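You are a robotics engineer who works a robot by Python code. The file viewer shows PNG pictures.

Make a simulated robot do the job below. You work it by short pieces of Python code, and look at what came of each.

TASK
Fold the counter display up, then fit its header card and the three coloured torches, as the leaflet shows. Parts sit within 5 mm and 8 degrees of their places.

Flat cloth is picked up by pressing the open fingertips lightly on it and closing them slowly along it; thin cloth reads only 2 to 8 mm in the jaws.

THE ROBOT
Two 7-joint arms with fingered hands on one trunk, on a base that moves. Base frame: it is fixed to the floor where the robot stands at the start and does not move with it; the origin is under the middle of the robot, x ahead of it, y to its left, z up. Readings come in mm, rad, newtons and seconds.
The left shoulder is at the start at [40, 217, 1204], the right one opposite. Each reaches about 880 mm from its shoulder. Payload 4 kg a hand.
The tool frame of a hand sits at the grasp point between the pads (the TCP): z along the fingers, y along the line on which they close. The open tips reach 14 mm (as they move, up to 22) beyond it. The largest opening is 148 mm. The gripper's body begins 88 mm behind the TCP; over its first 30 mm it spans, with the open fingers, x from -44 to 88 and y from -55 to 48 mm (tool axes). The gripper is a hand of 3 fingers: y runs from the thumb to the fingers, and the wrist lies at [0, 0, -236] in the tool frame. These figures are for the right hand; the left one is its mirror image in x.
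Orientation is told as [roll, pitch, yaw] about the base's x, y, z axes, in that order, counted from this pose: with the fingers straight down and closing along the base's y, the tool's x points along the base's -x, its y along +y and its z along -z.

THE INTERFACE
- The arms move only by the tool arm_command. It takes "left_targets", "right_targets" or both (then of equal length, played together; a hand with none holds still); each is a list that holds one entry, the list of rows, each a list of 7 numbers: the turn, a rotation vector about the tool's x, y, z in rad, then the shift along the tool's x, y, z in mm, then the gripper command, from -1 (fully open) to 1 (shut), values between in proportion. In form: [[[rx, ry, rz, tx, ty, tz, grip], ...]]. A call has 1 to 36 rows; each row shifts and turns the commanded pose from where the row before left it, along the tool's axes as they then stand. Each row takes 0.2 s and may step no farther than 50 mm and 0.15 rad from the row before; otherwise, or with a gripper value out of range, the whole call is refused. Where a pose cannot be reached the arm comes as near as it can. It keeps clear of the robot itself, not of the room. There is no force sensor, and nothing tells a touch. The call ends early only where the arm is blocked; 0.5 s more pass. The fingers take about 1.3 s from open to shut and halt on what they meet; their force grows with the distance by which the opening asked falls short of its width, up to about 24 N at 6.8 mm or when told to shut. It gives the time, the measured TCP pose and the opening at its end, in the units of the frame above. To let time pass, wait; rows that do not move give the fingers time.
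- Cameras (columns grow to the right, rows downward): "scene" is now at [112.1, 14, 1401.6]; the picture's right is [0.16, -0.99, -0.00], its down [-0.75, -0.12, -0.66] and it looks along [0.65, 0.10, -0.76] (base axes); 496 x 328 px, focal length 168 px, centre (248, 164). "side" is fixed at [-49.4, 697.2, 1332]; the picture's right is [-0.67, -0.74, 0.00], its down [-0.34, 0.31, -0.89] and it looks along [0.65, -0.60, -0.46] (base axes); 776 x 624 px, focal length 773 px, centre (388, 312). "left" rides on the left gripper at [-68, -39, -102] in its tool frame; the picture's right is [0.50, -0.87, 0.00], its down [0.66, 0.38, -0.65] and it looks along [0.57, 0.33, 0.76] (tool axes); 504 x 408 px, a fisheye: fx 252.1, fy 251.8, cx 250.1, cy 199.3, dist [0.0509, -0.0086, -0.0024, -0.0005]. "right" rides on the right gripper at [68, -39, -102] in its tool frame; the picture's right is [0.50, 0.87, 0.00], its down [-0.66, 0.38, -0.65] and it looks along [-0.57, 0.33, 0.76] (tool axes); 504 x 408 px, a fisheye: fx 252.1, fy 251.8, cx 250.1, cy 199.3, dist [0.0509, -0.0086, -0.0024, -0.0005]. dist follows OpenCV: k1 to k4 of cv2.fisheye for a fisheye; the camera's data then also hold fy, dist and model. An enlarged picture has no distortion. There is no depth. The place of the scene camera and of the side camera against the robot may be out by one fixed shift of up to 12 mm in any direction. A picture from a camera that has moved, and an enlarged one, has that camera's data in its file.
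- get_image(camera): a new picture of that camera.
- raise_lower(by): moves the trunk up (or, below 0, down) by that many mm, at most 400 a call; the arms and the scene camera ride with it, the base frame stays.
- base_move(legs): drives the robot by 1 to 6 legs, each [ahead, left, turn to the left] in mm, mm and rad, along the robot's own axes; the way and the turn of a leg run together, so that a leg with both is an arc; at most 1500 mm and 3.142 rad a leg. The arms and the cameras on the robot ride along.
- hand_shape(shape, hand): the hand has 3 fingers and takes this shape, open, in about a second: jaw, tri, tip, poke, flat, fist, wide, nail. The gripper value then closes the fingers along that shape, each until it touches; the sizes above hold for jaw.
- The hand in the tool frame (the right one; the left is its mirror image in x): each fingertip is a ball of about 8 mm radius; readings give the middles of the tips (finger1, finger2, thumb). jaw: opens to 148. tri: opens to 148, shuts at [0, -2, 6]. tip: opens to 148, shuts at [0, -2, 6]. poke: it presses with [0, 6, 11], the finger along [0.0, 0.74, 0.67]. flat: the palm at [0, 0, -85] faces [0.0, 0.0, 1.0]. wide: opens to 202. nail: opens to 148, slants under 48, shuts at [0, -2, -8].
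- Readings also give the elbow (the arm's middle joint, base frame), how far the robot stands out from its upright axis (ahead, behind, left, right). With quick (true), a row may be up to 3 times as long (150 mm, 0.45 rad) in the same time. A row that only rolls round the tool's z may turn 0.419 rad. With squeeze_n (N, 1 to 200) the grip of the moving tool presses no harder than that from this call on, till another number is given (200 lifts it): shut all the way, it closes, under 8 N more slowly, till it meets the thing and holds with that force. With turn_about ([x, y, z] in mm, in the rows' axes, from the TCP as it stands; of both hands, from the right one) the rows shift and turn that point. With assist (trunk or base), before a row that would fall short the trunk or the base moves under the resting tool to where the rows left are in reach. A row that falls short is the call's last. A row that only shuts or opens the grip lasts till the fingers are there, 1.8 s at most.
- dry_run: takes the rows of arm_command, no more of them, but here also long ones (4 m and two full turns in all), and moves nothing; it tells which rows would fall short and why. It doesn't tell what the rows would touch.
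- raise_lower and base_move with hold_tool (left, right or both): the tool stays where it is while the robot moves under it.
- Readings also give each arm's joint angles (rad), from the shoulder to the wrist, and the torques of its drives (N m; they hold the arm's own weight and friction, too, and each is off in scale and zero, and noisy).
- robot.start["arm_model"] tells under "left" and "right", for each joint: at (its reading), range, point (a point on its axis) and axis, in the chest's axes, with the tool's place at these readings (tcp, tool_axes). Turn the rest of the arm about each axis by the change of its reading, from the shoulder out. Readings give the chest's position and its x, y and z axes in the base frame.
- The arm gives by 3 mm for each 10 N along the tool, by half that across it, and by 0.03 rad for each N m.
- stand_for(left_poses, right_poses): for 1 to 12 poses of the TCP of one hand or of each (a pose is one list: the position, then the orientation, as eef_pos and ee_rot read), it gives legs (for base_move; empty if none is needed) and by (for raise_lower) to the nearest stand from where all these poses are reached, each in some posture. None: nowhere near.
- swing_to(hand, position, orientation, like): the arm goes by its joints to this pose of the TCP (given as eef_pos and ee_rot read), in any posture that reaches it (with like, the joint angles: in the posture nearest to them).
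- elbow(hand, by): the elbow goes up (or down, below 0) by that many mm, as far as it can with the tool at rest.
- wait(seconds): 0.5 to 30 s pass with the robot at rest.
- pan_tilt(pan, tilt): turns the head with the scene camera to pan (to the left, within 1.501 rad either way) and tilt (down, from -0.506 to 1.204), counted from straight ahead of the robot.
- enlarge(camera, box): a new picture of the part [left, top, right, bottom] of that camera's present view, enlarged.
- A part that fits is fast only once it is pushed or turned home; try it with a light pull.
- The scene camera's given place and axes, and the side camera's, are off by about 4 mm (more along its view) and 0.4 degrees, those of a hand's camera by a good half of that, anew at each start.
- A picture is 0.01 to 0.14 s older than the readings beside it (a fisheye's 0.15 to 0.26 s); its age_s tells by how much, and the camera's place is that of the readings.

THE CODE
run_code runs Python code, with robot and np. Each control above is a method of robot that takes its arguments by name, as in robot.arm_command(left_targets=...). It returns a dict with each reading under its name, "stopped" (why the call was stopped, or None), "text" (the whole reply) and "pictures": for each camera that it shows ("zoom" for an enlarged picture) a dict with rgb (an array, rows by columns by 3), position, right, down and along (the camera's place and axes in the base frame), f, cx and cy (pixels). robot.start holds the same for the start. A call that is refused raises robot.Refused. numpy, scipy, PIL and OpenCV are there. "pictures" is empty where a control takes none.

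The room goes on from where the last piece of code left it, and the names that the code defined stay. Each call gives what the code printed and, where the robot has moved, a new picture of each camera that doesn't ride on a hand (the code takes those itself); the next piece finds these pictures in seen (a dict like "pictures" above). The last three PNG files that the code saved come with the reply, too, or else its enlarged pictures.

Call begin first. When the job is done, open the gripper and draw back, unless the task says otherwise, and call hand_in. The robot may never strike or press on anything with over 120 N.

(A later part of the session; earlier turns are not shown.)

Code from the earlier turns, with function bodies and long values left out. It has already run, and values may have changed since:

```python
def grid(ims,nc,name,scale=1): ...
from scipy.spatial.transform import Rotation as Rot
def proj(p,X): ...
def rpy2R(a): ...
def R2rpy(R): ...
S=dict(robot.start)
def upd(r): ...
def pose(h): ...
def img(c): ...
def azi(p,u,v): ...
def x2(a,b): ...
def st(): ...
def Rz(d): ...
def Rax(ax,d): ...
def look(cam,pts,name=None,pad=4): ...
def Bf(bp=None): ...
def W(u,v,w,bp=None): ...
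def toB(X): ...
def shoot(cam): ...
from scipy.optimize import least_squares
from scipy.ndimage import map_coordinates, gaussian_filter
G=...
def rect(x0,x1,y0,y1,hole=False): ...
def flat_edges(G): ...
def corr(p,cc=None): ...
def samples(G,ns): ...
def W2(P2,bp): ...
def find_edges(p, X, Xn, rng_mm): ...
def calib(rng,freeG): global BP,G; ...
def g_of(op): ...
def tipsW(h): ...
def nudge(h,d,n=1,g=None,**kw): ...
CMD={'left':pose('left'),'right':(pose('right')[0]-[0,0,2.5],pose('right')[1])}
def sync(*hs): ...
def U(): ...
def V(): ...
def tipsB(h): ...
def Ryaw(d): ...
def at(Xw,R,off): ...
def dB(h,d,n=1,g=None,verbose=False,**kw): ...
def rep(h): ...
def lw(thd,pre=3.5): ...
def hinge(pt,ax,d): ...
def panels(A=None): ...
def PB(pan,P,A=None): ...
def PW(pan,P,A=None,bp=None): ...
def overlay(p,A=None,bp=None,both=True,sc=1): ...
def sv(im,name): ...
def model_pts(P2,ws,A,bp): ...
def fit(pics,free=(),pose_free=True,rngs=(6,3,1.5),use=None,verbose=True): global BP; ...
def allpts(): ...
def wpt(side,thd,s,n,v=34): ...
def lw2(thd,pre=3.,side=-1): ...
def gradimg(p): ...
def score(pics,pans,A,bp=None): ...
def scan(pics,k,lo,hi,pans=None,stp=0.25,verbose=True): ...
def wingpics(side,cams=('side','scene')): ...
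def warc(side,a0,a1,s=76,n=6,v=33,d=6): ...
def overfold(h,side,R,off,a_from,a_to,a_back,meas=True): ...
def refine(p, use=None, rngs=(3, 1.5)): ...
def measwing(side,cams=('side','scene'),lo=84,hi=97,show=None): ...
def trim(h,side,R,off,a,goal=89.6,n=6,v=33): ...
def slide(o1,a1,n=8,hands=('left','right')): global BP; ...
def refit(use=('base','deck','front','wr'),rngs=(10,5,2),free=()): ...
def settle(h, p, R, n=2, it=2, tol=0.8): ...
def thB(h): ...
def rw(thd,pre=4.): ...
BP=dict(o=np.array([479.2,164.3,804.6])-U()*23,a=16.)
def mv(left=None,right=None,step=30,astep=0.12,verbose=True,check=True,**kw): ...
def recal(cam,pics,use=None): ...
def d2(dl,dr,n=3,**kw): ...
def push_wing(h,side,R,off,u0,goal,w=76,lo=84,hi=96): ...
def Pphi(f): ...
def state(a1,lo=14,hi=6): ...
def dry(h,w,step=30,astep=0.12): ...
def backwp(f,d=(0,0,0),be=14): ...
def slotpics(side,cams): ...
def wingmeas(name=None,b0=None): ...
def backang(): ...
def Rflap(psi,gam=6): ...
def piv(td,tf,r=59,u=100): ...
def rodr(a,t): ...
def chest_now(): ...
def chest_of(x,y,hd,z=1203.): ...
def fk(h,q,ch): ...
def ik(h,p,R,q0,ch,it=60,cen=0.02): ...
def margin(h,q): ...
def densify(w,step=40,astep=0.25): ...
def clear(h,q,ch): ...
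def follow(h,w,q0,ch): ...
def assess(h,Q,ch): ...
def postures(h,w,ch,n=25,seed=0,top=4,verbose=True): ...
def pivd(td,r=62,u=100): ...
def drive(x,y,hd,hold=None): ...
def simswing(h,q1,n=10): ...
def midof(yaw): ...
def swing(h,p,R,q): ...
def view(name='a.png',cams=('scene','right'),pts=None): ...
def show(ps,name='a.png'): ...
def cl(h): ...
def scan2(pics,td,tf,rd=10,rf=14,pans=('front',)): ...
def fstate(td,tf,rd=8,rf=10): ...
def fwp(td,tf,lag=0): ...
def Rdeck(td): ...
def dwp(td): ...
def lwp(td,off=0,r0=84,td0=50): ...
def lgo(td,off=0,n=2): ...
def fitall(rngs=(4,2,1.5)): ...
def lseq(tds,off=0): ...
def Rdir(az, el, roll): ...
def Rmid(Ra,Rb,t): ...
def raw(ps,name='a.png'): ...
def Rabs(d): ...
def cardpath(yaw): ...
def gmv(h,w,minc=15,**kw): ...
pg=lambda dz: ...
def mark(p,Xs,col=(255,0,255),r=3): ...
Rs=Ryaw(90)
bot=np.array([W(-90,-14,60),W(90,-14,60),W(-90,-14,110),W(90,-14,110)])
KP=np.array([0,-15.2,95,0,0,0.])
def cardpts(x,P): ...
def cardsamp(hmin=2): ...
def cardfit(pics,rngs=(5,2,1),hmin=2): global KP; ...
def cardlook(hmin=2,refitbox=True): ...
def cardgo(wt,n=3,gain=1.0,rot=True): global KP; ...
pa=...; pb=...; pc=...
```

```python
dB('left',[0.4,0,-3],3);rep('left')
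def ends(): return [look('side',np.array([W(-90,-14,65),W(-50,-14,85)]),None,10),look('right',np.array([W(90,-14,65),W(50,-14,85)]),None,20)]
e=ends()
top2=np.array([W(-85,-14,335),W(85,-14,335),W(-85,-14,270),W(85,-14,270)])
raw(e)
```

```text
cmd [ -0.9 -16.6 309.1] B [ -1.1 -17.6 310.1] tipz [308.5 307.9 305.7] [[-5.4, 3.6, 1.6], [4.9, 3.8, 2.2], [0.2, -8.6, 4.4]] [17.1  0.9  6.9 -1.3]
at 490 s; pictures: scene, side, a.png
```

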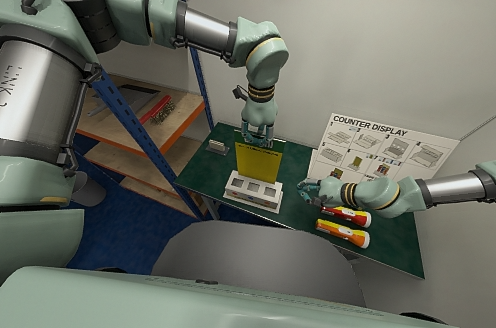

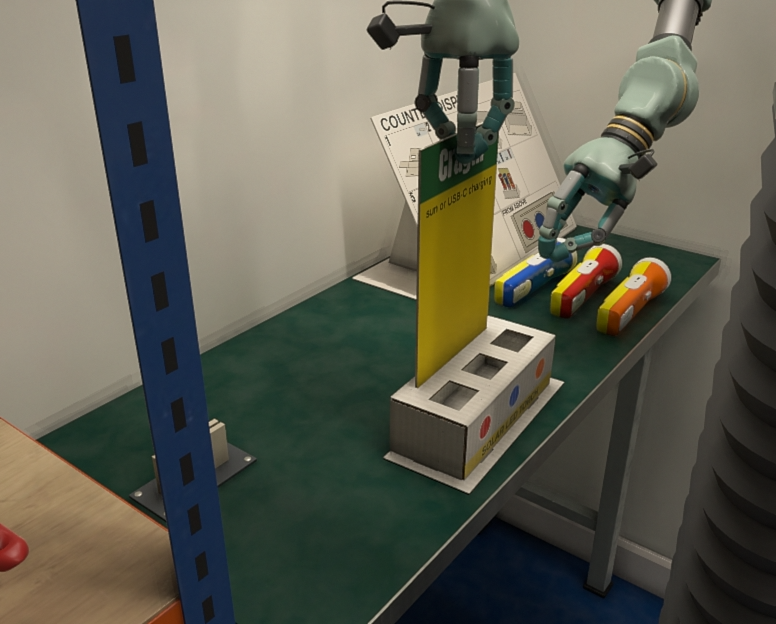

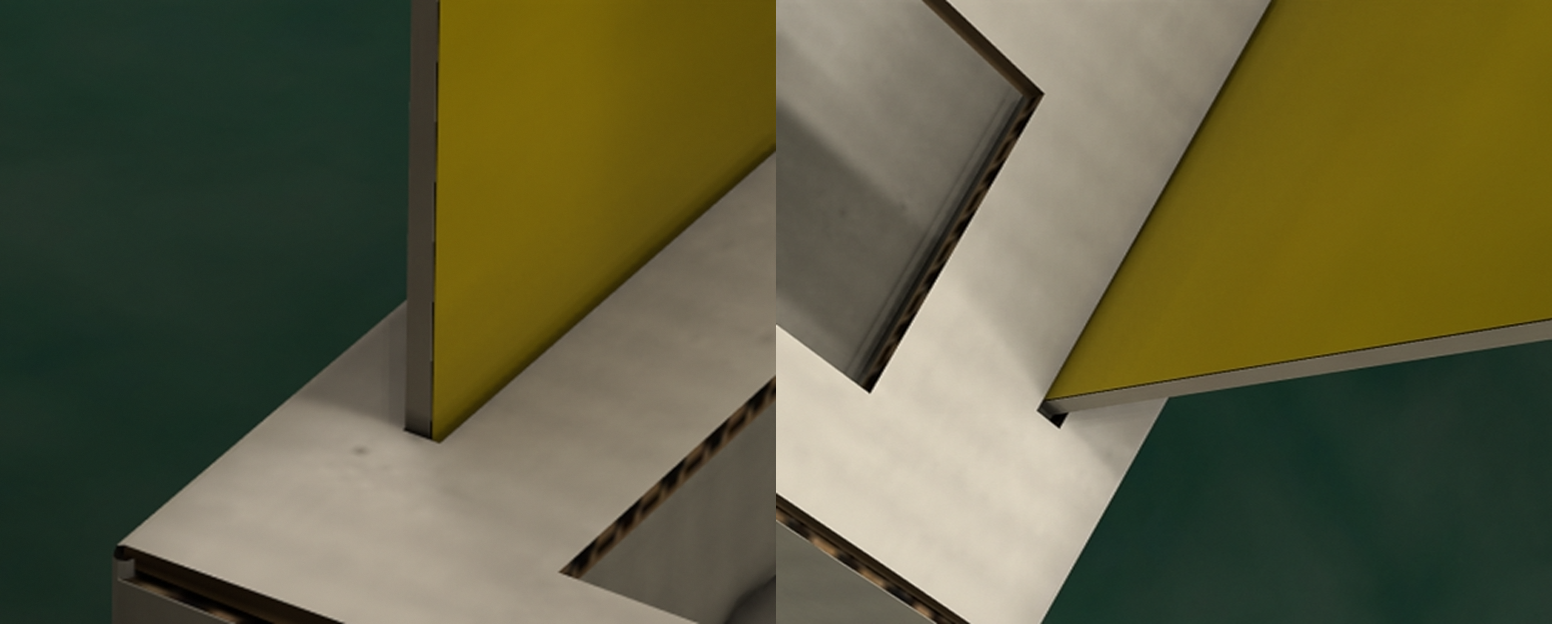

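```python
KP[2]-=2
cardlook(hmin=10)
raw([look('right',np.array([W(82,-14,68),W(74,-14,73)]),None,8),look('scene',np.array([W(90,-14,65),W(40,-14,85)]),None,3),look('left',np.array([W(-82,-14,70),W(82,-14,70)]),None,6),look('side',np.array([W(90,-14,65),W(40,-14,85)]),None,6)])
```

```text
card [-0.57, -15.88, 58.79, -0.43, 0.13, -0.28] L [-80.56, -14.29, 58.96] R [79.43, -15.07, 58.6] slot [-81.12, -14.48, 69.78] [84, 87, 29] 0.13
at 490 s; pictures: a.png
```

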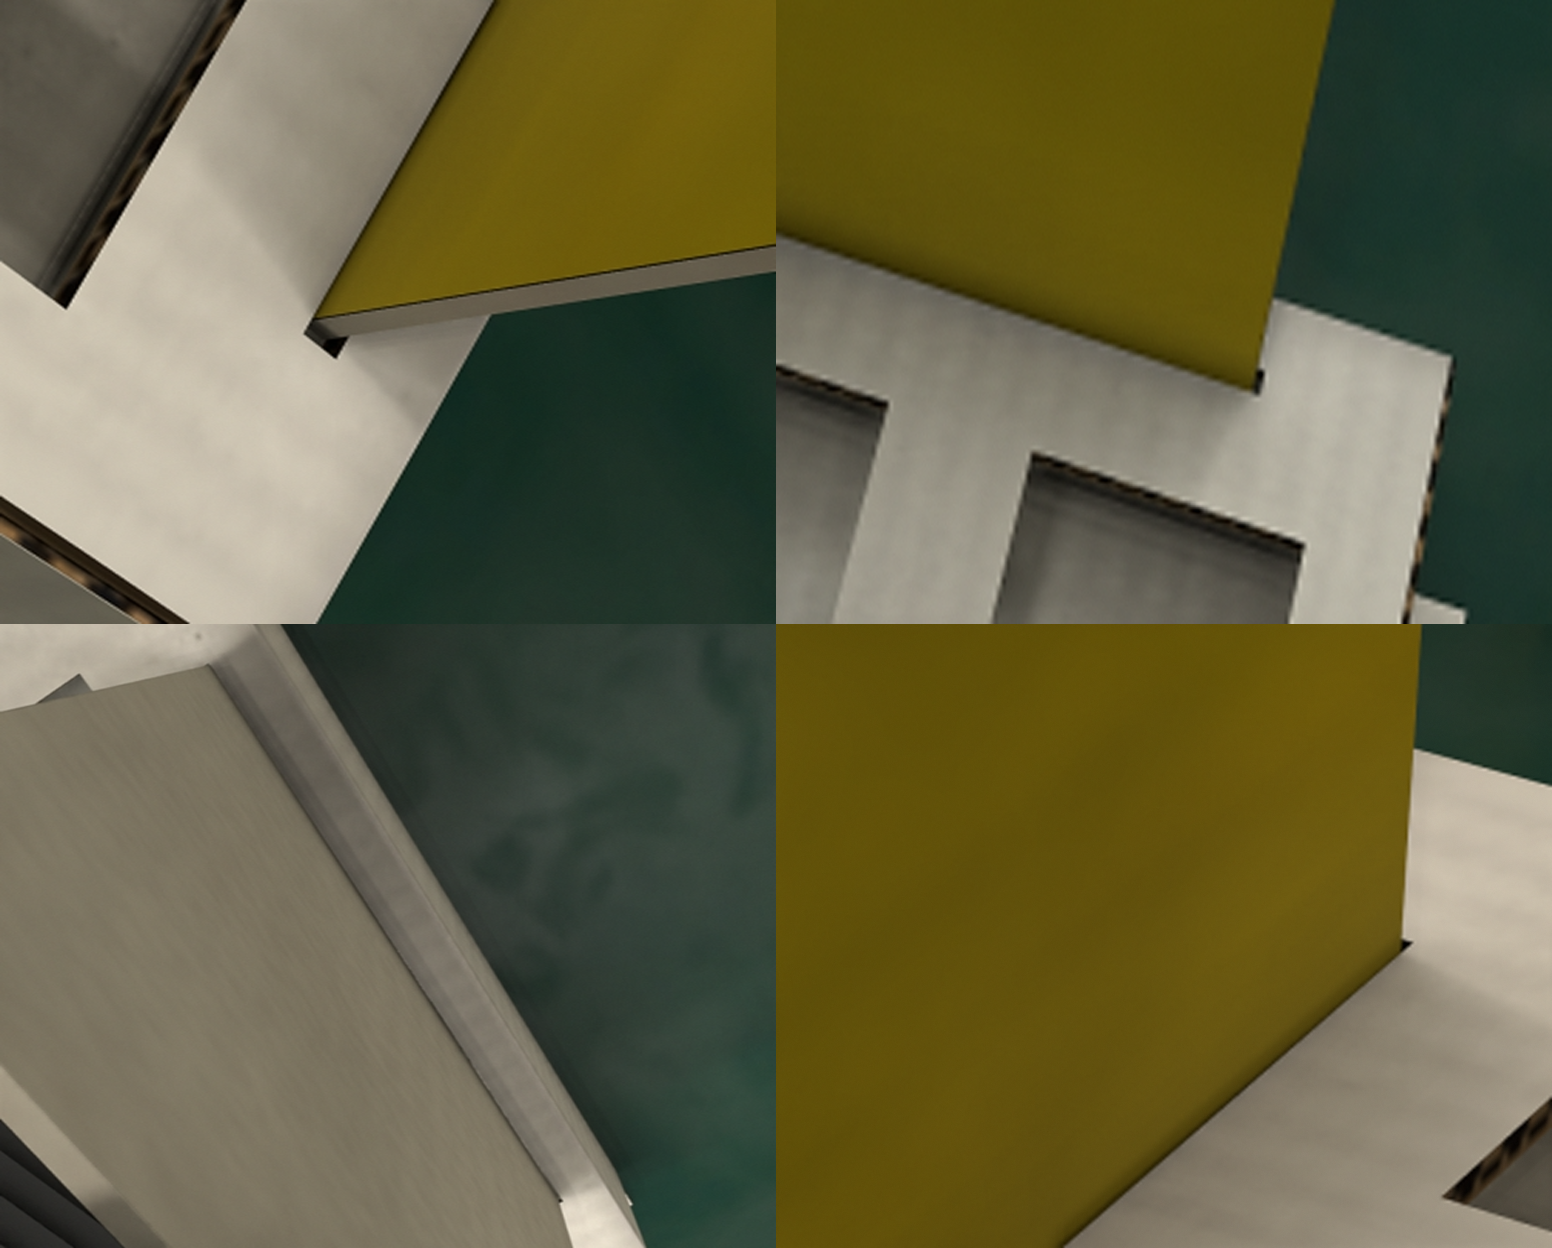

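```python
ref=img('left')['rgb'].copy()
for d in (10,25,25):
    dB('left',[0,0,-d],5);rep('left')
KP[2]=7;cardlook(hmin=75)
now=img('left')['rgb'];grid([ref,now],2,'a.png');cl('left')
```

```text
cmd [ -0.9 -16.7 299.1] B [ -1.2 -17.3 299.8] tipz [298.2 297.6 295.4] [[-5.4, 3.6, 1.6], [4.9, 3.8, 2.2], [0.2, -8.6, 4.4]] [17.3  0.7  6.9 -1.6]
cmd [ -0.9 -16.7 274.1] B [ -2.8 -16.4 274.3] tipz [272.7 272.1 269.9] [[-5.4, 3.6, 1.6], [4.9, 3.8, 2.2], [0.2, -8.6, 4.4]] [17.4  0.5  6.9 -1.5]
cmd [ -0.9 -16.7 249.1] B [ -1.9 -16.6 249.5] tipz [247.9 247.3 245.1] [[-5.4, 3.6, 1.6], [4.9, 3.8, 2.2], [0.2, -8.6, 4.4]] [17.7  0.5  7.1 -0.6]
card [-0.75, -15.14, 147.72, -0.56, 0.04, -0.11] L [-80.74, -13.78, 147.77] R [79.25, -14.1, 147.65] slot [-81.12, -14.48, 69.78] [] 0.0
left [296.6, 321.0, 1400.6] {'shelf': 117} [1.87, 0.22, -2.03, 1.73, -1.71, 1.36, 0.8]
at 494 s; pictures: scene, side, a.png
```

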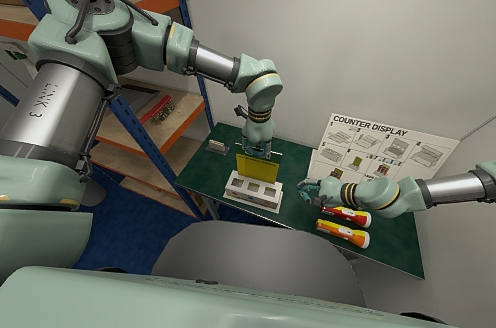

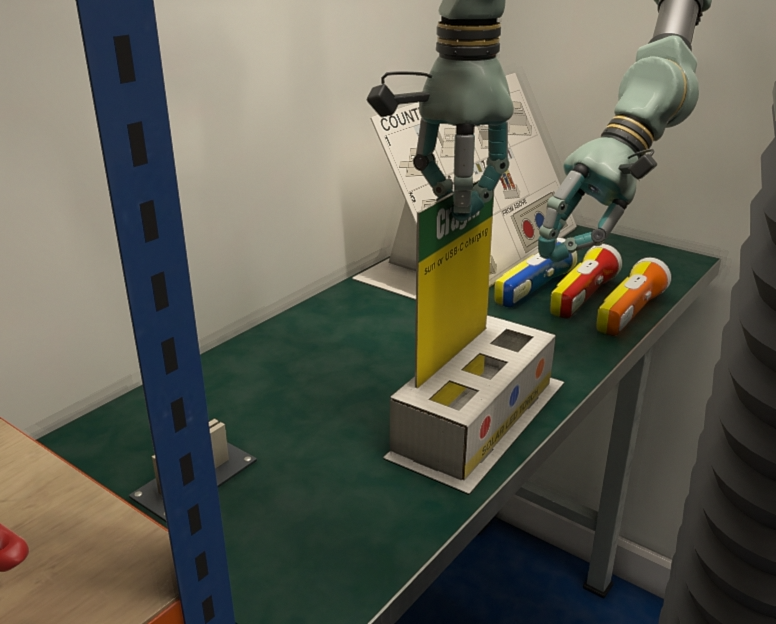

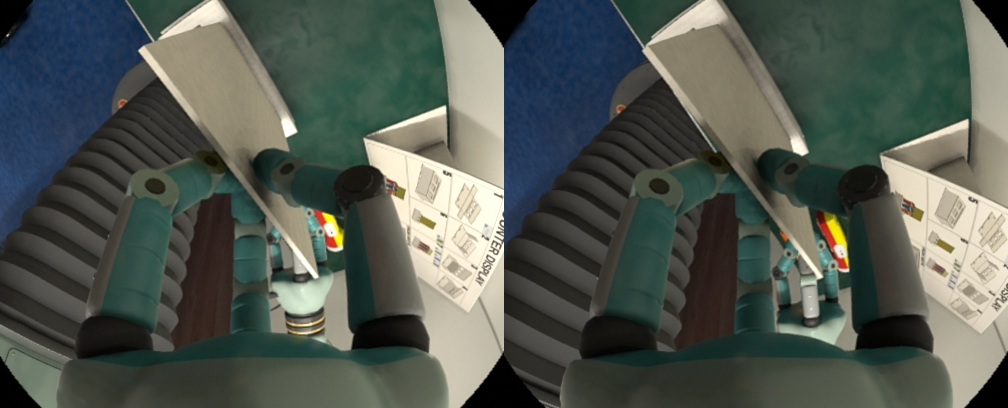

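```python
def topedge():
    a=look('side',np.array([W(-80,-15.7,260),W(-80,-15.7,200)]),None,20);return a
zs=[]
for d in (5,3,2.5,2.5):
    dB('left',[0.3,-0.1,-d],2);rep('left');zs.append(mark(topedge(),np.array([W(-80,-15.7,260)]),r=4))
raw(zs);grid([ref,img('left')['rgb']],2,'b.png')
```

```text
cmd [ -0.6 -16.8 244.1] B [ -1.3 -15.8 245.3] tipz [243.7 243.1 240.9] [[-5.4, 3.6, 1.6], [4.9, 3.8, 2.2], [0.2, -8.6, 4.4]] [17.6  0.5  6.9 -1.2]
cmd [ -0.3 -16.9 241.1] B [ -0.1 -16.  242.5] tipz [240.9 240.3 238.1] [[-5.4, 3.6, 1.6], [4.9, 3.8, 2.2], [0.2, -8.6, 4.4]] [16.3  0.1  6.7 -0.5]
cmd [  0.  -17.  238.6] B [  0.1 -16.5 242.3] tipz [240.7 240.1 237.9] [[-5.4, 3.6, 1.6], [4.9, 3.8, 2.2], [0.2, -8.6, 4.4]] [14.9  0.   6.  -0.1]
cmd [  0.3 -17.1 236.1] B [ -1.  -17.2 242.5] tipz [240.9 240.3 238.2] [[-5.4, 3.6, 1.6], [4.9, 3.8, 2.2], [0.2, -8.6, 4.4]] [12.7 -0.7  4.7 -0.3]
at 497 s; pictures: scene, side, a.png, b.png
```

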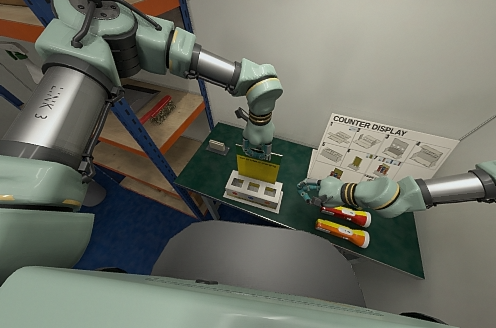

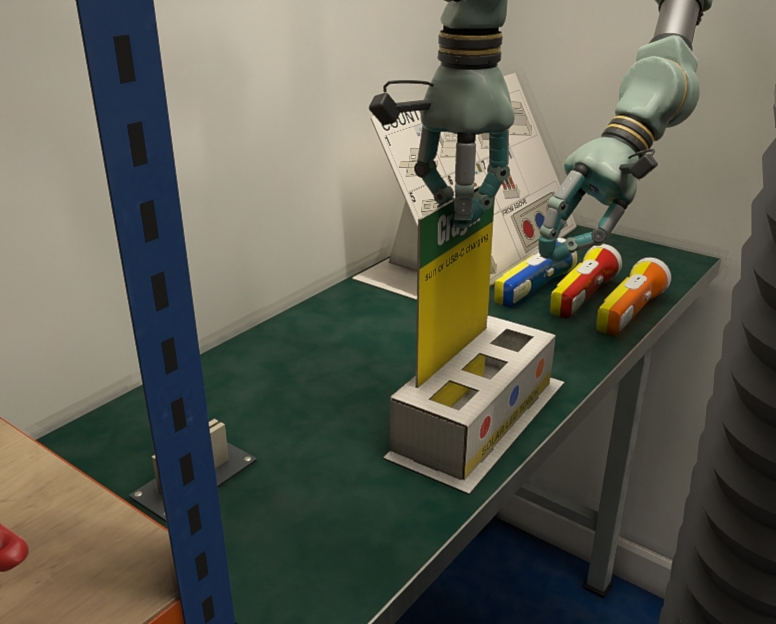

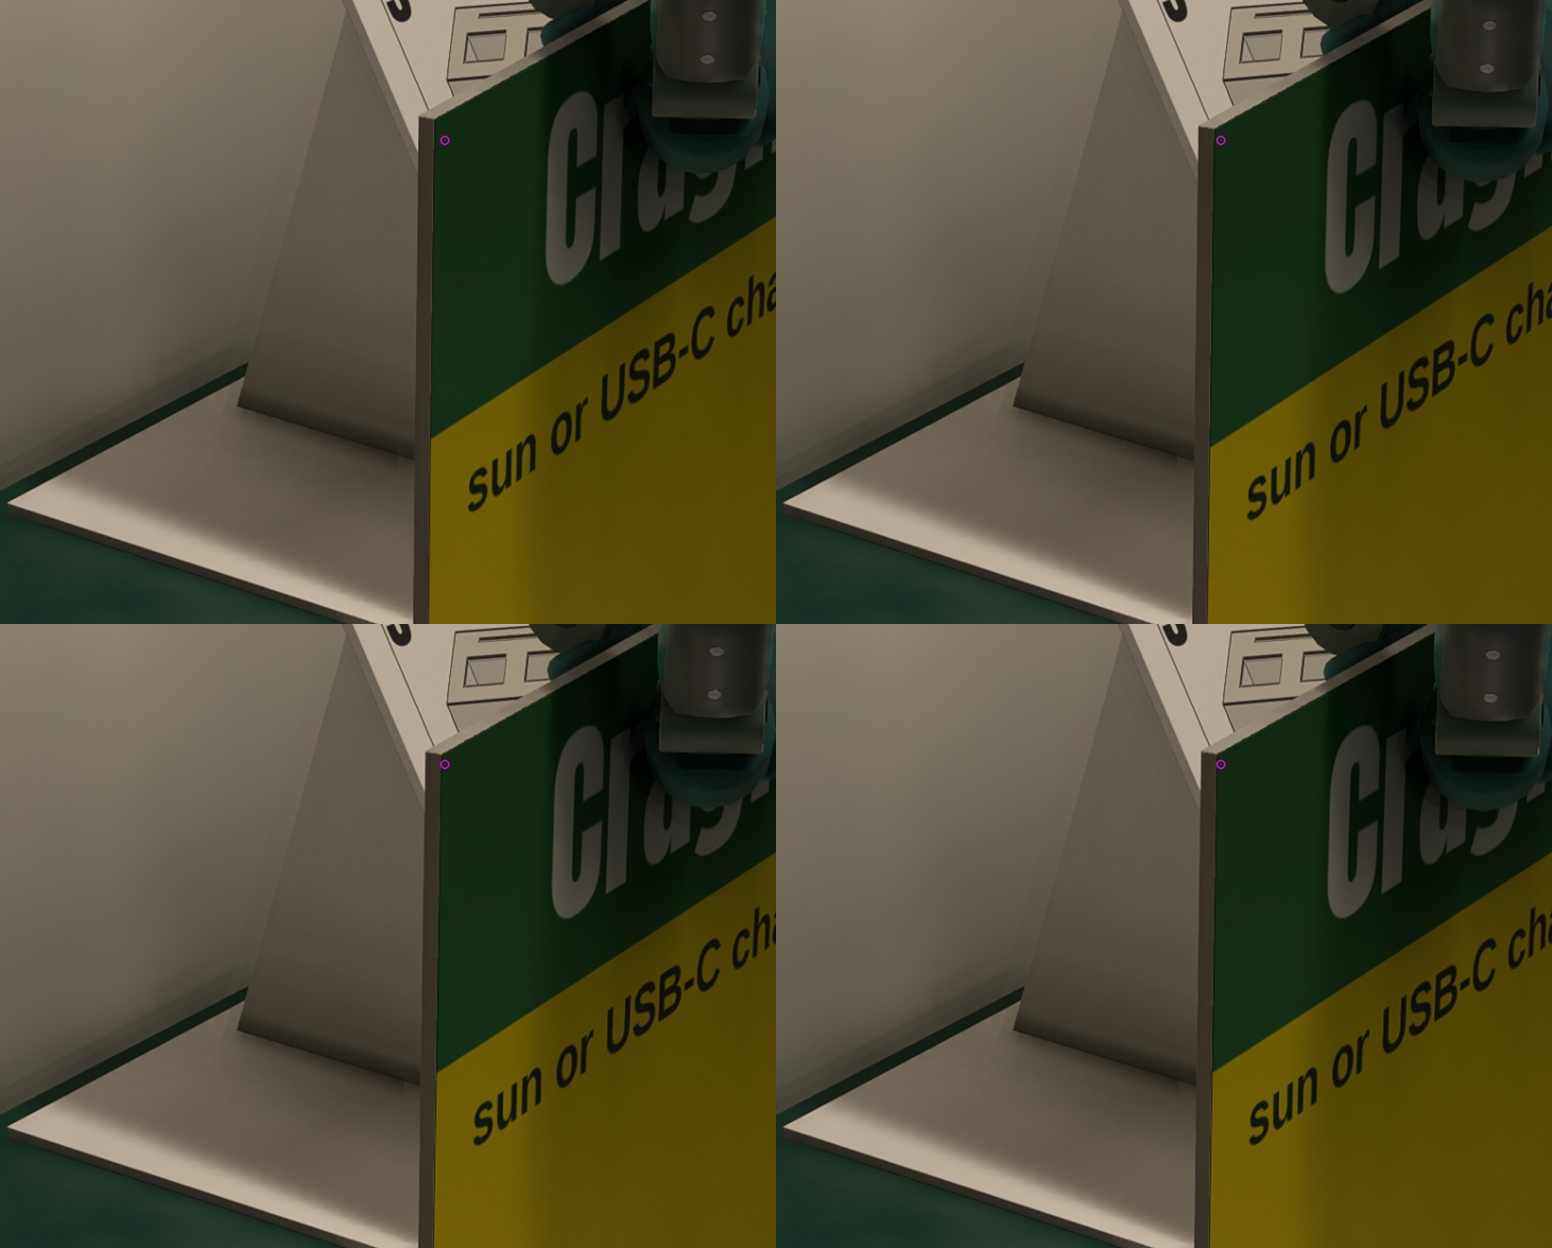

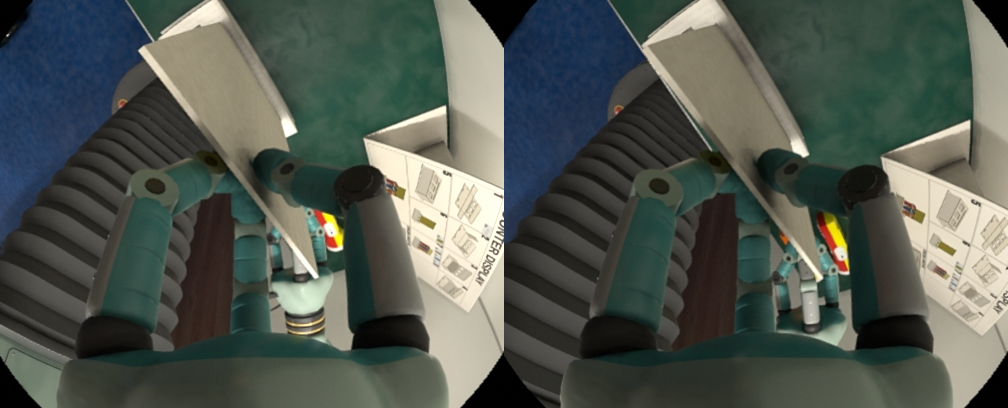

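```python
dB('left',[0,0,5],2);rep('left')
hp=np.array([W(-95,-14,0),W(95,-14,0),W(-95,-75,70),W(95,-75,70)])
foot=np.array([W(u,-15.9,0) for u in range(-70,71,10)])
z1=mark(look('scene',hp,None,3),foot,r=1)
mv(left=[(None,None,g_of(16),4)],verbose=False);rep('left');z2=mark(topedge(),np.array([W(-80,-15.7,260)]),r=4)
mv(left=[(None,None,g_of(44),3)],verbose=False);upd(robot.wait(seconds=1));rep('left');z3=mark(topedge(),np.array([W(-80,-15.7,260)]),r=4)
raw([z1,z2,z3,look('right',hp,None,3)])
```

```text
cmd [  0.3 -17.1 241.1] B [  1.6 -15.9 243.2] tipz [241.6 241.  238.8] [[-5.4, 3.6, 1.6], [4.9, 3.8, 2.2], [0.2, -8.6, 4.4]] [17.  -0.   6.8 -0.4]
cmd [  0.3 -17.1 241.1] B [  1.  -15.9 242.1] tipz [239.6 239.4 238.2] [[-6.7, 4.7, 2.5], [6.9, 4.4, 2.7], [0.0, -12.1, 3.9]] [17.3  0.7  7.  -0.8]
cmd [  0.3 -17.1 241.1] B [  0.9 -16.  242.2] tipz [236.8 236.4 236.6] [[-25.3, 15.0, 5.5], [26.0, 14.8, 5.8], [0.1, -30.3, 5.6]] [17.9  0.8  7.2 -1. ]
at 501 s; pictures: scene, side, a.png
```

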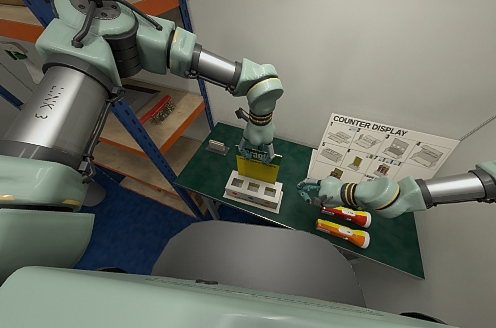

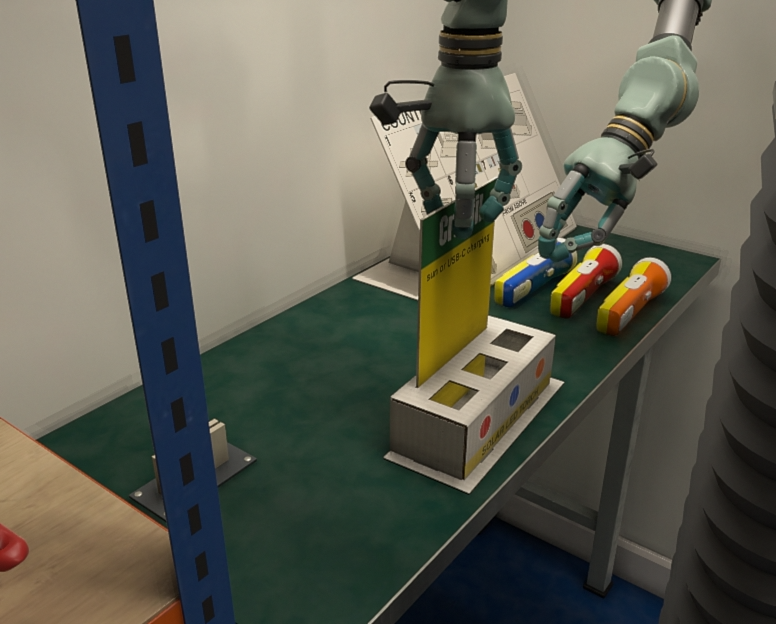

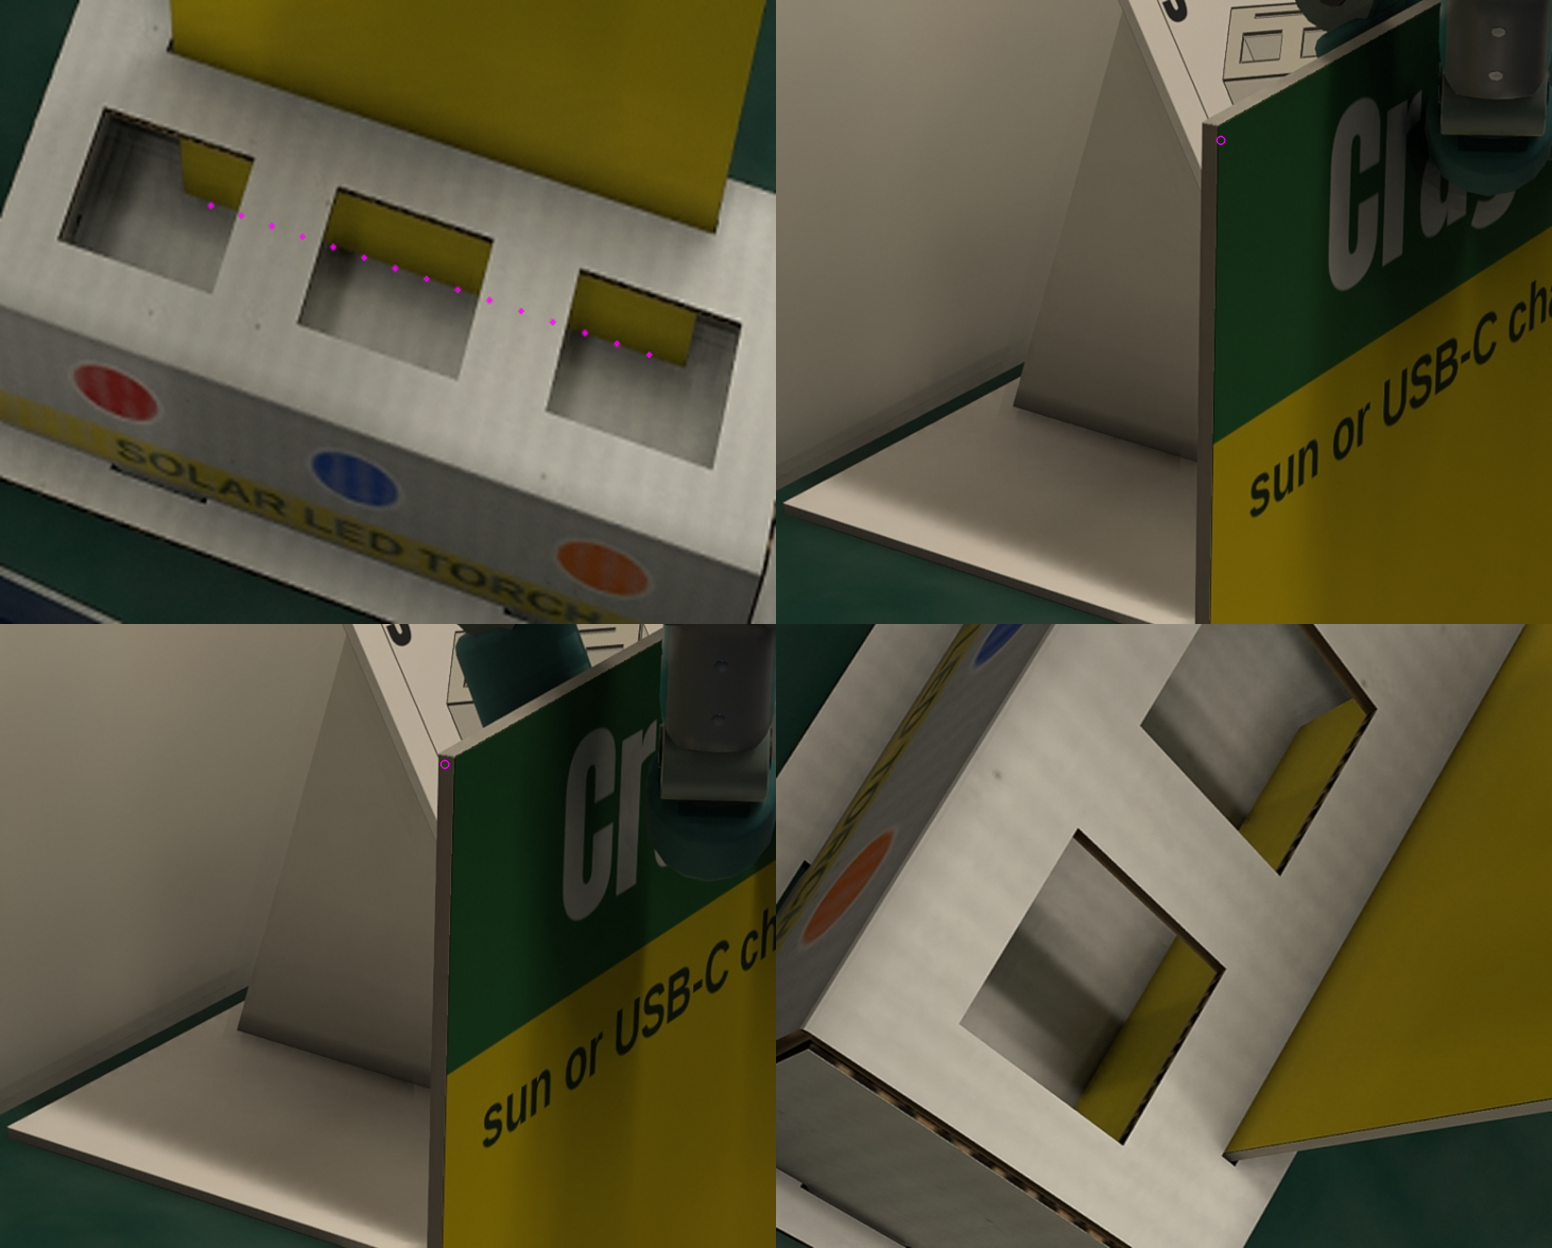

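```python
gmv('left',[(W(0,-16,300),Rs,None,4),(W(-20,-60,330),Rs)])
st()
ch=chest_now()
for yaw in(-90,):
    R=Rabs(yaw)
    for P in([490,-235,830],[565,-225,830],[630,-190,830]):
        P=np.array(P,float);print(P);postures('right',[(P+[0,0,150],R),(P,R)],ch,n=16,top=3)
```

```text
left [251.0, 346.5, 1458.1] {'shelf': 97} [2.04, 0.33, -1.96, 1.91, -1.63, 1.46, 0.81]
left [ 423.9  142.6 1136.2] [ -0.2  -0.1 103.6] elbow [251.0, 346.5, 1458.1] q [2.042, 0.333, -1.96, 1.909, -1.632, 1.463, 0.808]
right [480.  -51.2 954.9] [ 26.6  37.6 -56.7] elbow [515.3, -415.2, 1313.2] q [1.7, 0.904, -2.541, 2.272, -0.045, -0.457, 2.651]
[54.9, -88.0, 0.434] [507.0, 276.0, 376.0, 572.0] [60.2, -86.7, 1305.2]
[ 490. -235.  830.]
right -0.53 0.19 {'shelf': 715, 'back': 333, 'right': -6, 'table': 161, 'body': 250} [1.83, 1.15, -2.26, 2.32, -2.21, 1.38, -1.91] [1.29, 1.04, -2.12, 2.05, -2.46, 1.15, -1.78] elb [ 475. -489. 1331.]
right -0.53 0.19 {'shelf': 715, 'back': 333, 'right': -6, 'table': 161, 'body': 250} [1.82, 1.15, -2.25, 2.32, 1.72, -1.39, 2.02] [1.27, 1.04, -2.09, 2.05, 1.32, -1.17, 1.99] elb [ 474. -490. 1329.]
right -0.55 0.19 {'shelf': 715, 'back': 333, 'right': -7, 'table': 161, 'body': 250} [1.82, 1.15, -2.25, 2.32, 1.72, -1.39, 2.02] [1.27, 1.04, -2.09, 2.05, 1.32, -1.17, 1.99] elb [ 474. -490. 1329.]
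[ 565. -225.  830.]
right 0.04 0.36 {'shelf': 719, 'back': 257, 'right': 14, 'table': 161, 'body': 319} [1.81, 1.07, -2.21, 2.04, 1.85, -1.34, 1.77] [1.34, 0.97, -2.08, 1.79, 1.52, -1.09, 1.71] elb [ 490. -467. 1334.]
right 0.03 0.33 {'shelf': 719, 'back': 257, 'right': 15, 'table': 161, 'body': 319} [1.83, 1.07, -2.23, 2.04, -2.04, 1.33, -2.12] [1.34, 0.97, -2.09, 1.79, -2.2, 1.09, -2.02] elb [ 491. -465. 1338.]
right 0.03 0.33 {'shelf': 719, 'back': 257, 'right': 15, 'table': 161, 'body': 319} [1.83, 1.07, -2.23, 2.04, -2.04, 1.33, -2.12] [1.34, 0.97, -2.09, 1.79, -2.2, 1.09, -2.02] elb [ 491. -465. 1338.]
[ 630. -190.  830.]
right 0.4 0.43 {'shelf': 696, 'back': 187, 'right': 57, 'table': 161, 'body': 346} [1.75, 0.92, -2.14, 1.75, -1.91, 1.34, -2.29] [1.36, 0.82, -2.06, 1.51, -1.99, 1.08, -2.23] elb [ 517. -417. 1332.]
right 0.4 0.42 {'shelf': 696, 'back': 187, 'right': 58, 'table': 161, 'body': 346} [1.75, 0.92, -2.14, 1.75, 1.98, -1.33, 1.6] [1.36, 0.82, -2.06, 1.51, 1.73, -1.08, 1.5] elb [ 517. -417. 1333.]
right 0.4 0.65 {'shelf': 696, 'back': 187, 'right': 47, 'table': 161, 'body': 344} [1.6, 0.97, -1.92, 1.75, 1.96, -1.49, 1.66] [1.27, 0.85, -1.91, 1.51, 1.7, -1.18, 1.51] elb [ 513. -428. 1303.]
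at 503 s; pictures: scene, side
```

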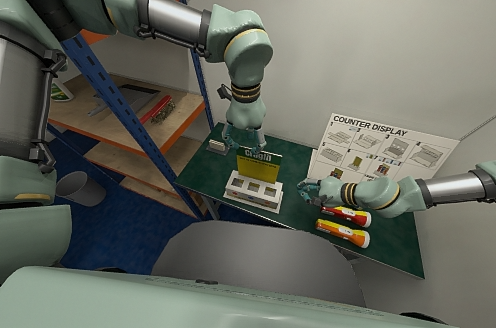

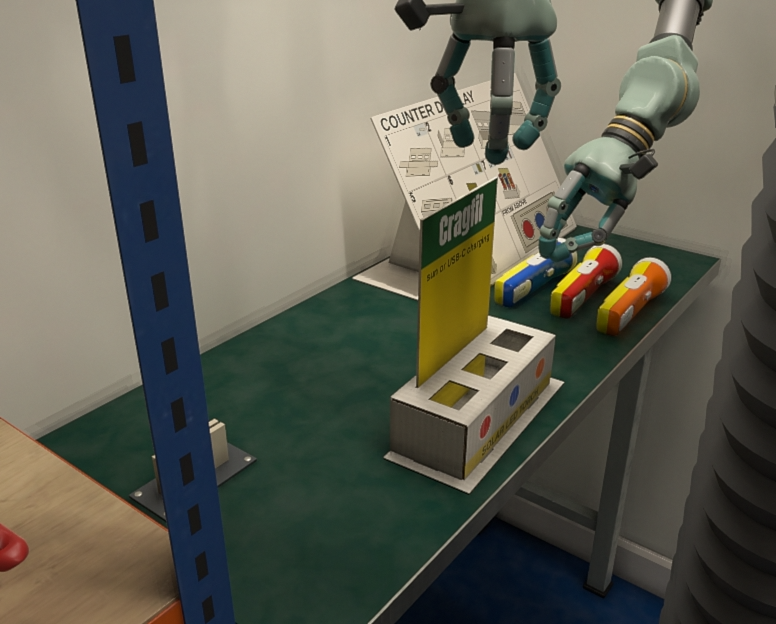

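```python
Rp=Rabs(-90)
picks=[np.array(P,float) for P in([490,-235,830],[565,-225,830],[630,-190,830])]
def best(h,w,ch,n=8):
    r=postures(h,w,ch,n=n,verbose=False)
    return (r[0][1],min(r[0][2].values()),min(r[0][2],key=r[0][2].get)) if r else None
RI=Rax(U(),12)@Ryaw(150)
print(toB(W(0,0,0)-236*RI[:,2]))
for stand in[(0,-40,10,1250),(-10,-60,10,1250),(0,0,0,1250),(10,-20,5,1300),(0,-40,15,1250),(-16,-40,20,1250),(20,0,10,1250)]:
    ch=chest_of(*stand)
    print(stand,'pick',[best('right',[(P+[0,0,130],Rp),(P,Rp)],ch) for P in picks],
      'hoR',[best('right',[(W(200,-30,130),Rdir(az,0,-90))],ch) for az in(105,135)],
      'hoL',best('left',[(W(200,-30,300),Ryaw(45)),(W(200,-30,240),Ryaw(45))],ch),
      'ins',[best('left',[(W(u,-54,280),RI),(W(u,-54,185),RI)],ch) for u in(-70,70)])
```

```text
[ -0.  -49.1 230.8]
(0, -40, 10, 1250) pick [(np.float64(0.41), 40, 'right'), (np.float64(0.41), 78, 'right'), (np.float64(0.41), 138, 'right')] hoR [(np.float64(0.47), 73, 'right'), (np.float64(0.68), 39, 'table')] hoL (np.float64(0.28), 205, 'body') ins [(np.float64(0.38), 30, 'shelf'), (np.float64(0.54), 148, 'shelf')]
(-10, -60, 10, 1250) pick [(np.float64(0.42), 39, 'right'), (np.float64(0.42), 77, 'right'), (np.float64(0.43), 141, 'right')] hoR [(np.float64(0.51), 70, 'right'), (np.float64(0.71), 39, 'table')] hoL (np.float64(0.31), 212, 'body') ins [(np.float64(0.42), 39, 'shelf'), (np.float64(0.52), 152, 'shelf')]
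(0, 0, 0, 1250) pick [(np.float64(0.41), 76, 'right'), (np.float64(0.41), 119, 'right'), (np.float64(0.46), 161, 'table')] hoR [(np.float64(0.55), 82, 'table'), (np.float64(0.81), 39, 'table')] hoL (np.float64(0.4), 227, 'body') ins [(np.float64(0.24), 24, 'shelf'), (np.float64(0.42), 145, 'shelf')]
(10, -20, 5, 1300) pick [(np.float64(0.41), 55, 'right'), (np.float64(0.4), 95, 'right'), (np.float64(0.42), 156, 'right')] hoR [(np.float64(0.65), 82, 'table'), (np.float64(0.88), 39, 'table')] hoL (np.float64(0.36), 224, 'body') ins [(np.float64(0.25), 30, 'shelf'), (np.float64(0.42), 150, 'shelf')]
(0, -40, 15, 1250) pick [(np.float64(0.41), 32, 'right'), (np.float64(0.41), 66, 'right'), (np.float64(0.4), 125, 'right')] hoR [(np.float64(0.43), 77, 'right'), (np.float64(0.63), 39, 'table')] hoL (np.float64(0.16), 181, 'body') ins [(np.float64(0.45), 38, 'shelf'), (np.float64(0.5), 153, 'shelf')]
(-16, -40, 20, 1250) pick [(np.float64(0.4), 32, 'right'), (np.float64(0.41), 67, 'right'), (np.float64(0.4), 126, 'right')] hoR [(np.float64(0.42), 82, 'table'), (np.float64(0.63), 31, 'right')] hoL None ins [(np.float64(0.51), 59, 'shelf'), (np.float64(0.45), 144, 'shelf')]
(20, 0, 10, 1250) pick [(np.float64(0.4), 45, 'right'), (np.float64(0.4), 80, 'right'), (np.float64(0.4), 136, 'right')] hoR [(np.float64(0.41), 81, 'right'), (np.float64(0.64), 39, 'table')] hoL (np.float64(0.19), 187, 'body') ins [(np.float64(0.28), 40, 'shelf'), (np.float64(0.46), 146, 'shelf')]
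at 503 s; pictures: none, as the robot has not moved
```

```python
drive(-12,-45,10);cl('right');cl('left')
p0,R0r=CMD['right'];print(p0,np.degrees(R2rpy(R0r)))
ch=chest_now()
Pv=np.array([470,-170,1010.])
def viaR(Ra,Rb,rolls):
    return None
# two ways round
for mids in([Rabs(180),Rabs(-135)],[Rabs(120),Rabs(30),Rabs(-30)]):
    w=[(np.array([440,-140,1000.]),mids[0])]+[(Pv,m) for m in mids[1:]]+[(Pv,Rp)]
    Q=follow('right',[CMD['right']]+w,S['right_joint angles'],ch)
    print(None if Q is None else (assess('right',Q,ch),Q[-1].round(2)))
    print(dry('right',w,40,0.14))
```

```text
drive None [-14.5, -42.2, 0.18]
right [352.4, -480.1, 1313.7] {'right': 25} [1.7, 0.9, -2.54, 2.27, -0.04, -0.46, 2.65]
left [290.7, 320.1, 1456.1] {'shelf': 113} [2.04, 0.33, -1.96, 1.91, -1.63, 1.46, 0.81]
[ 408.5 -118.9  955. ] [ 26.6  37.6 -71.6]
None
right hand would fall short: row 9, 10, 11, 12, 13, 14 (row 9: joint 7 at its end (1 is at the shoulder); short by 4.0 mm and 0.122 rad; another posture of the arm reaches the last pose; with assist the robot looks for a place from which the rows are in reach)
None
Traceback (most recent call last):
  File "code123", line 13, in <module>
    print(dry('right',w,40,0.14))
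          ~~~^^^^^^^^^^^^^^^^^^^
  File "code58", line 5, in dry
    t=robot.dry_run(**{h+'_targets':[rows]})['text'];return t.split('\n')[0]
      ~~~~~~~~~~~~~^^^^^^^^^^^^^^^^^^^^^^^^^
Refused: the rows must be a list of 1 to 36 entries
at 505 s; pictures: scene, side
```

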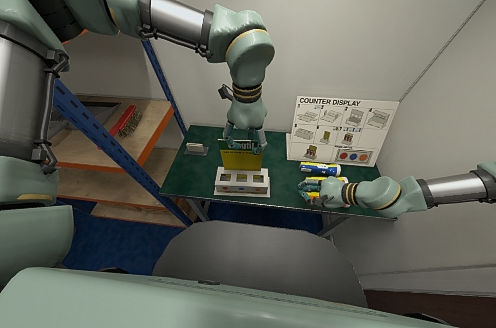

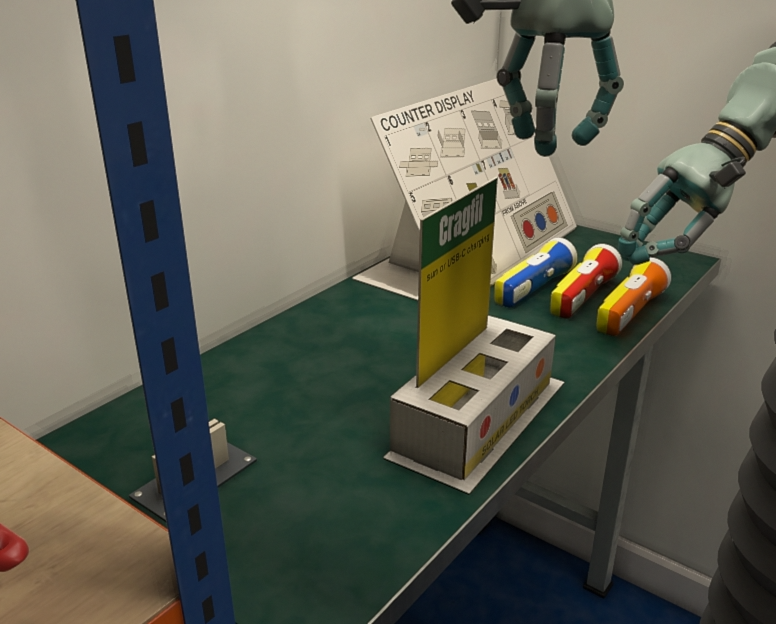

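```python
w=[(np.array([450,-140,990.]),Rmid(R0r,Rp,.5)),(np.array([500,-170,1000.]),Rp)]
Q=follow('right',[CMD['right']]+w,S['right_joint angles'],ch)
print(None if Q is None else (assess('right',Q,ch),Q.round(2)[::2]))
print(dry('right',w))
postures('right',w[1:]*2,ch,n=16,top=6);
```

```text
((np.float64(0.0), {'shelf': 653, 'back': 311, 'right': 18, 'table': 228, 'body': 220}), array([[ 1.6,  0.9, -2.5,  2.3,  0.1, -0.4,  2.5],
       [ 2. ,  0.7, -2.5,  2.2,  1.3, -0.6,  1.8],
       [ 1.9,  0.6, -2.2,  1.8,  2. , -1.2,  1.6]]))
every row is in reach
right 0.4 0.42 {'shelf': 653, 'back': 311, 'right': 94, 'table': 331, 'body': 309} [1.79, 0.66, -2.14, 1.82, -1.87, 1.31, -2.24] [1.78, 0.67, -2.12, 1.82, -1.88, 1.33, -2.25] elb [ 397. -400. 1357.]
right 0.4 0.44 {'shelf': 653, 'back': 311, 'right': 93, 'table': 331, 'body': 309} [1.78, 0.67, -2.12, 1.82, 2.01, -1.33, 1.64] [1.77, 0.68, -2.1, 1.82, 2.0, -1.35, 1.65] elb [ 397. -401. 1354.]
right 0.4 0.69 {'shelf': 653, 'back': 311, 'right': 78, 'table': 331, 'body': 310} [1.56, 0.74, -1.79, 1.82, 1.99, -1.62, 1.75] [1.56, 0.74, -1.79, 1.82, 1.99, -1.62, 1.75] elb [ 391. -420. 1298.]
right 0.4 0.55 {'shelf': 653, 'back': 311, 'right': 92, 'table': 260, 'body': 302} [1.07, 0.68, -1.06, 1.82, 2.08, -2.31, 2.02] [1.07, 0.68, -1.06, 1.82, 2.08, -2.3, 2.02] elb [ 369. -409. 1174.]
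right 0.4 0.46 {'shelf': 653, 'back': 311, 'right': 92, 'table': 331, 'body': 309} [1.77, 0.67, -2.11, 1.82, 2.0, -1.34, 1.65] [1.76, 0.68, -2.09, 1.82, 2.0, -1.36, 1.65] elb [ 396. -403. 1351.]
right 0.38 0.38 {'shelf': 653, 'back': 311, 'right': 97, 'table': 331, 'body': 309} [1.82, 0.65, -2.18, 1.82, -1.84, 1.27, -2.23] [1.8, 0.66, -2.15, 1.82, -1.86, 1.3, -2.24] elb [ 397. -396. 1364.]
at 505 s; pictures: scene, side
```

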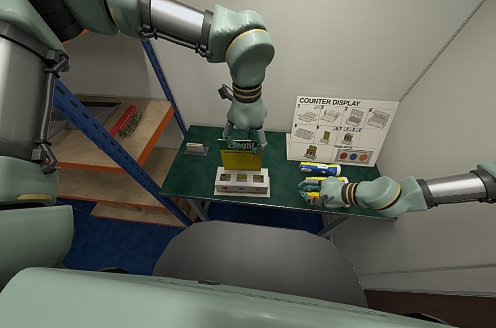

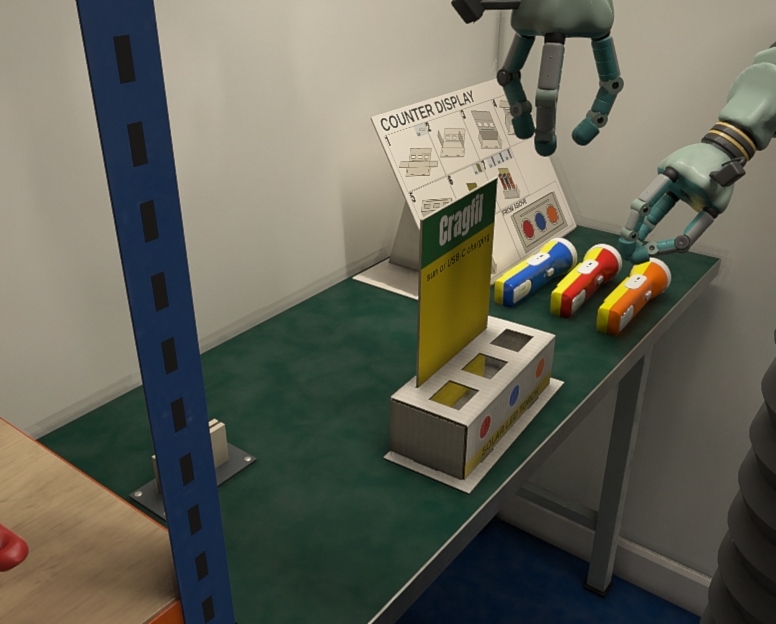

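```python
gmv('right',[(*w[0],g_of(70))]);gmv('right',[(*w[1],g_of(100))])
upd(robot.wait(seconds=0.5))
p1=look('side',allpts(),None,8);fit([p1],use=['base','deck'],rngs=(3,1.5))
p2=look('scene',allpts(),None,6);recal('scene',[p2],['base','deck'])
tb=np.array([[440,-100,800],[680,-60,800],[680,-330,860],[440,-370,860],[440,-370,800]])
t1=look('side',tb,None,2);t2=look('scene',tb,None,2);t3=img('right');t3['cam']='right';t4=look('right',tb,None,2)
raw([t1,t2,t3,t4])
```

```text
right [374.6, -419.7, 1405.2] {'right': 79} [1.99, 0.7, -2.56, 2.18, 1.24, -0.54, 1.88]
right [395.5, -362.1, 1408.9] {} [1.98, 0.54, -2.44, 1.84, 2.07, -1.02, 1.52]
fit [489.4 131.9 804.6] 14.01 {'back': 90.4, 'wl': 89.7, 'wr': 89.8, 'deck': 89.4, 'front': 90.0} [(104, 0.09)] {'base': 7, 'wl': 0, 'wr': 0, 'deck': 97, 'front': 0}
scene [ 0.2 -2.6  3.8 -0.  -2.8  4.6] 0.13323101925854827
at 509 s; pictures: scene, side, a.png
```

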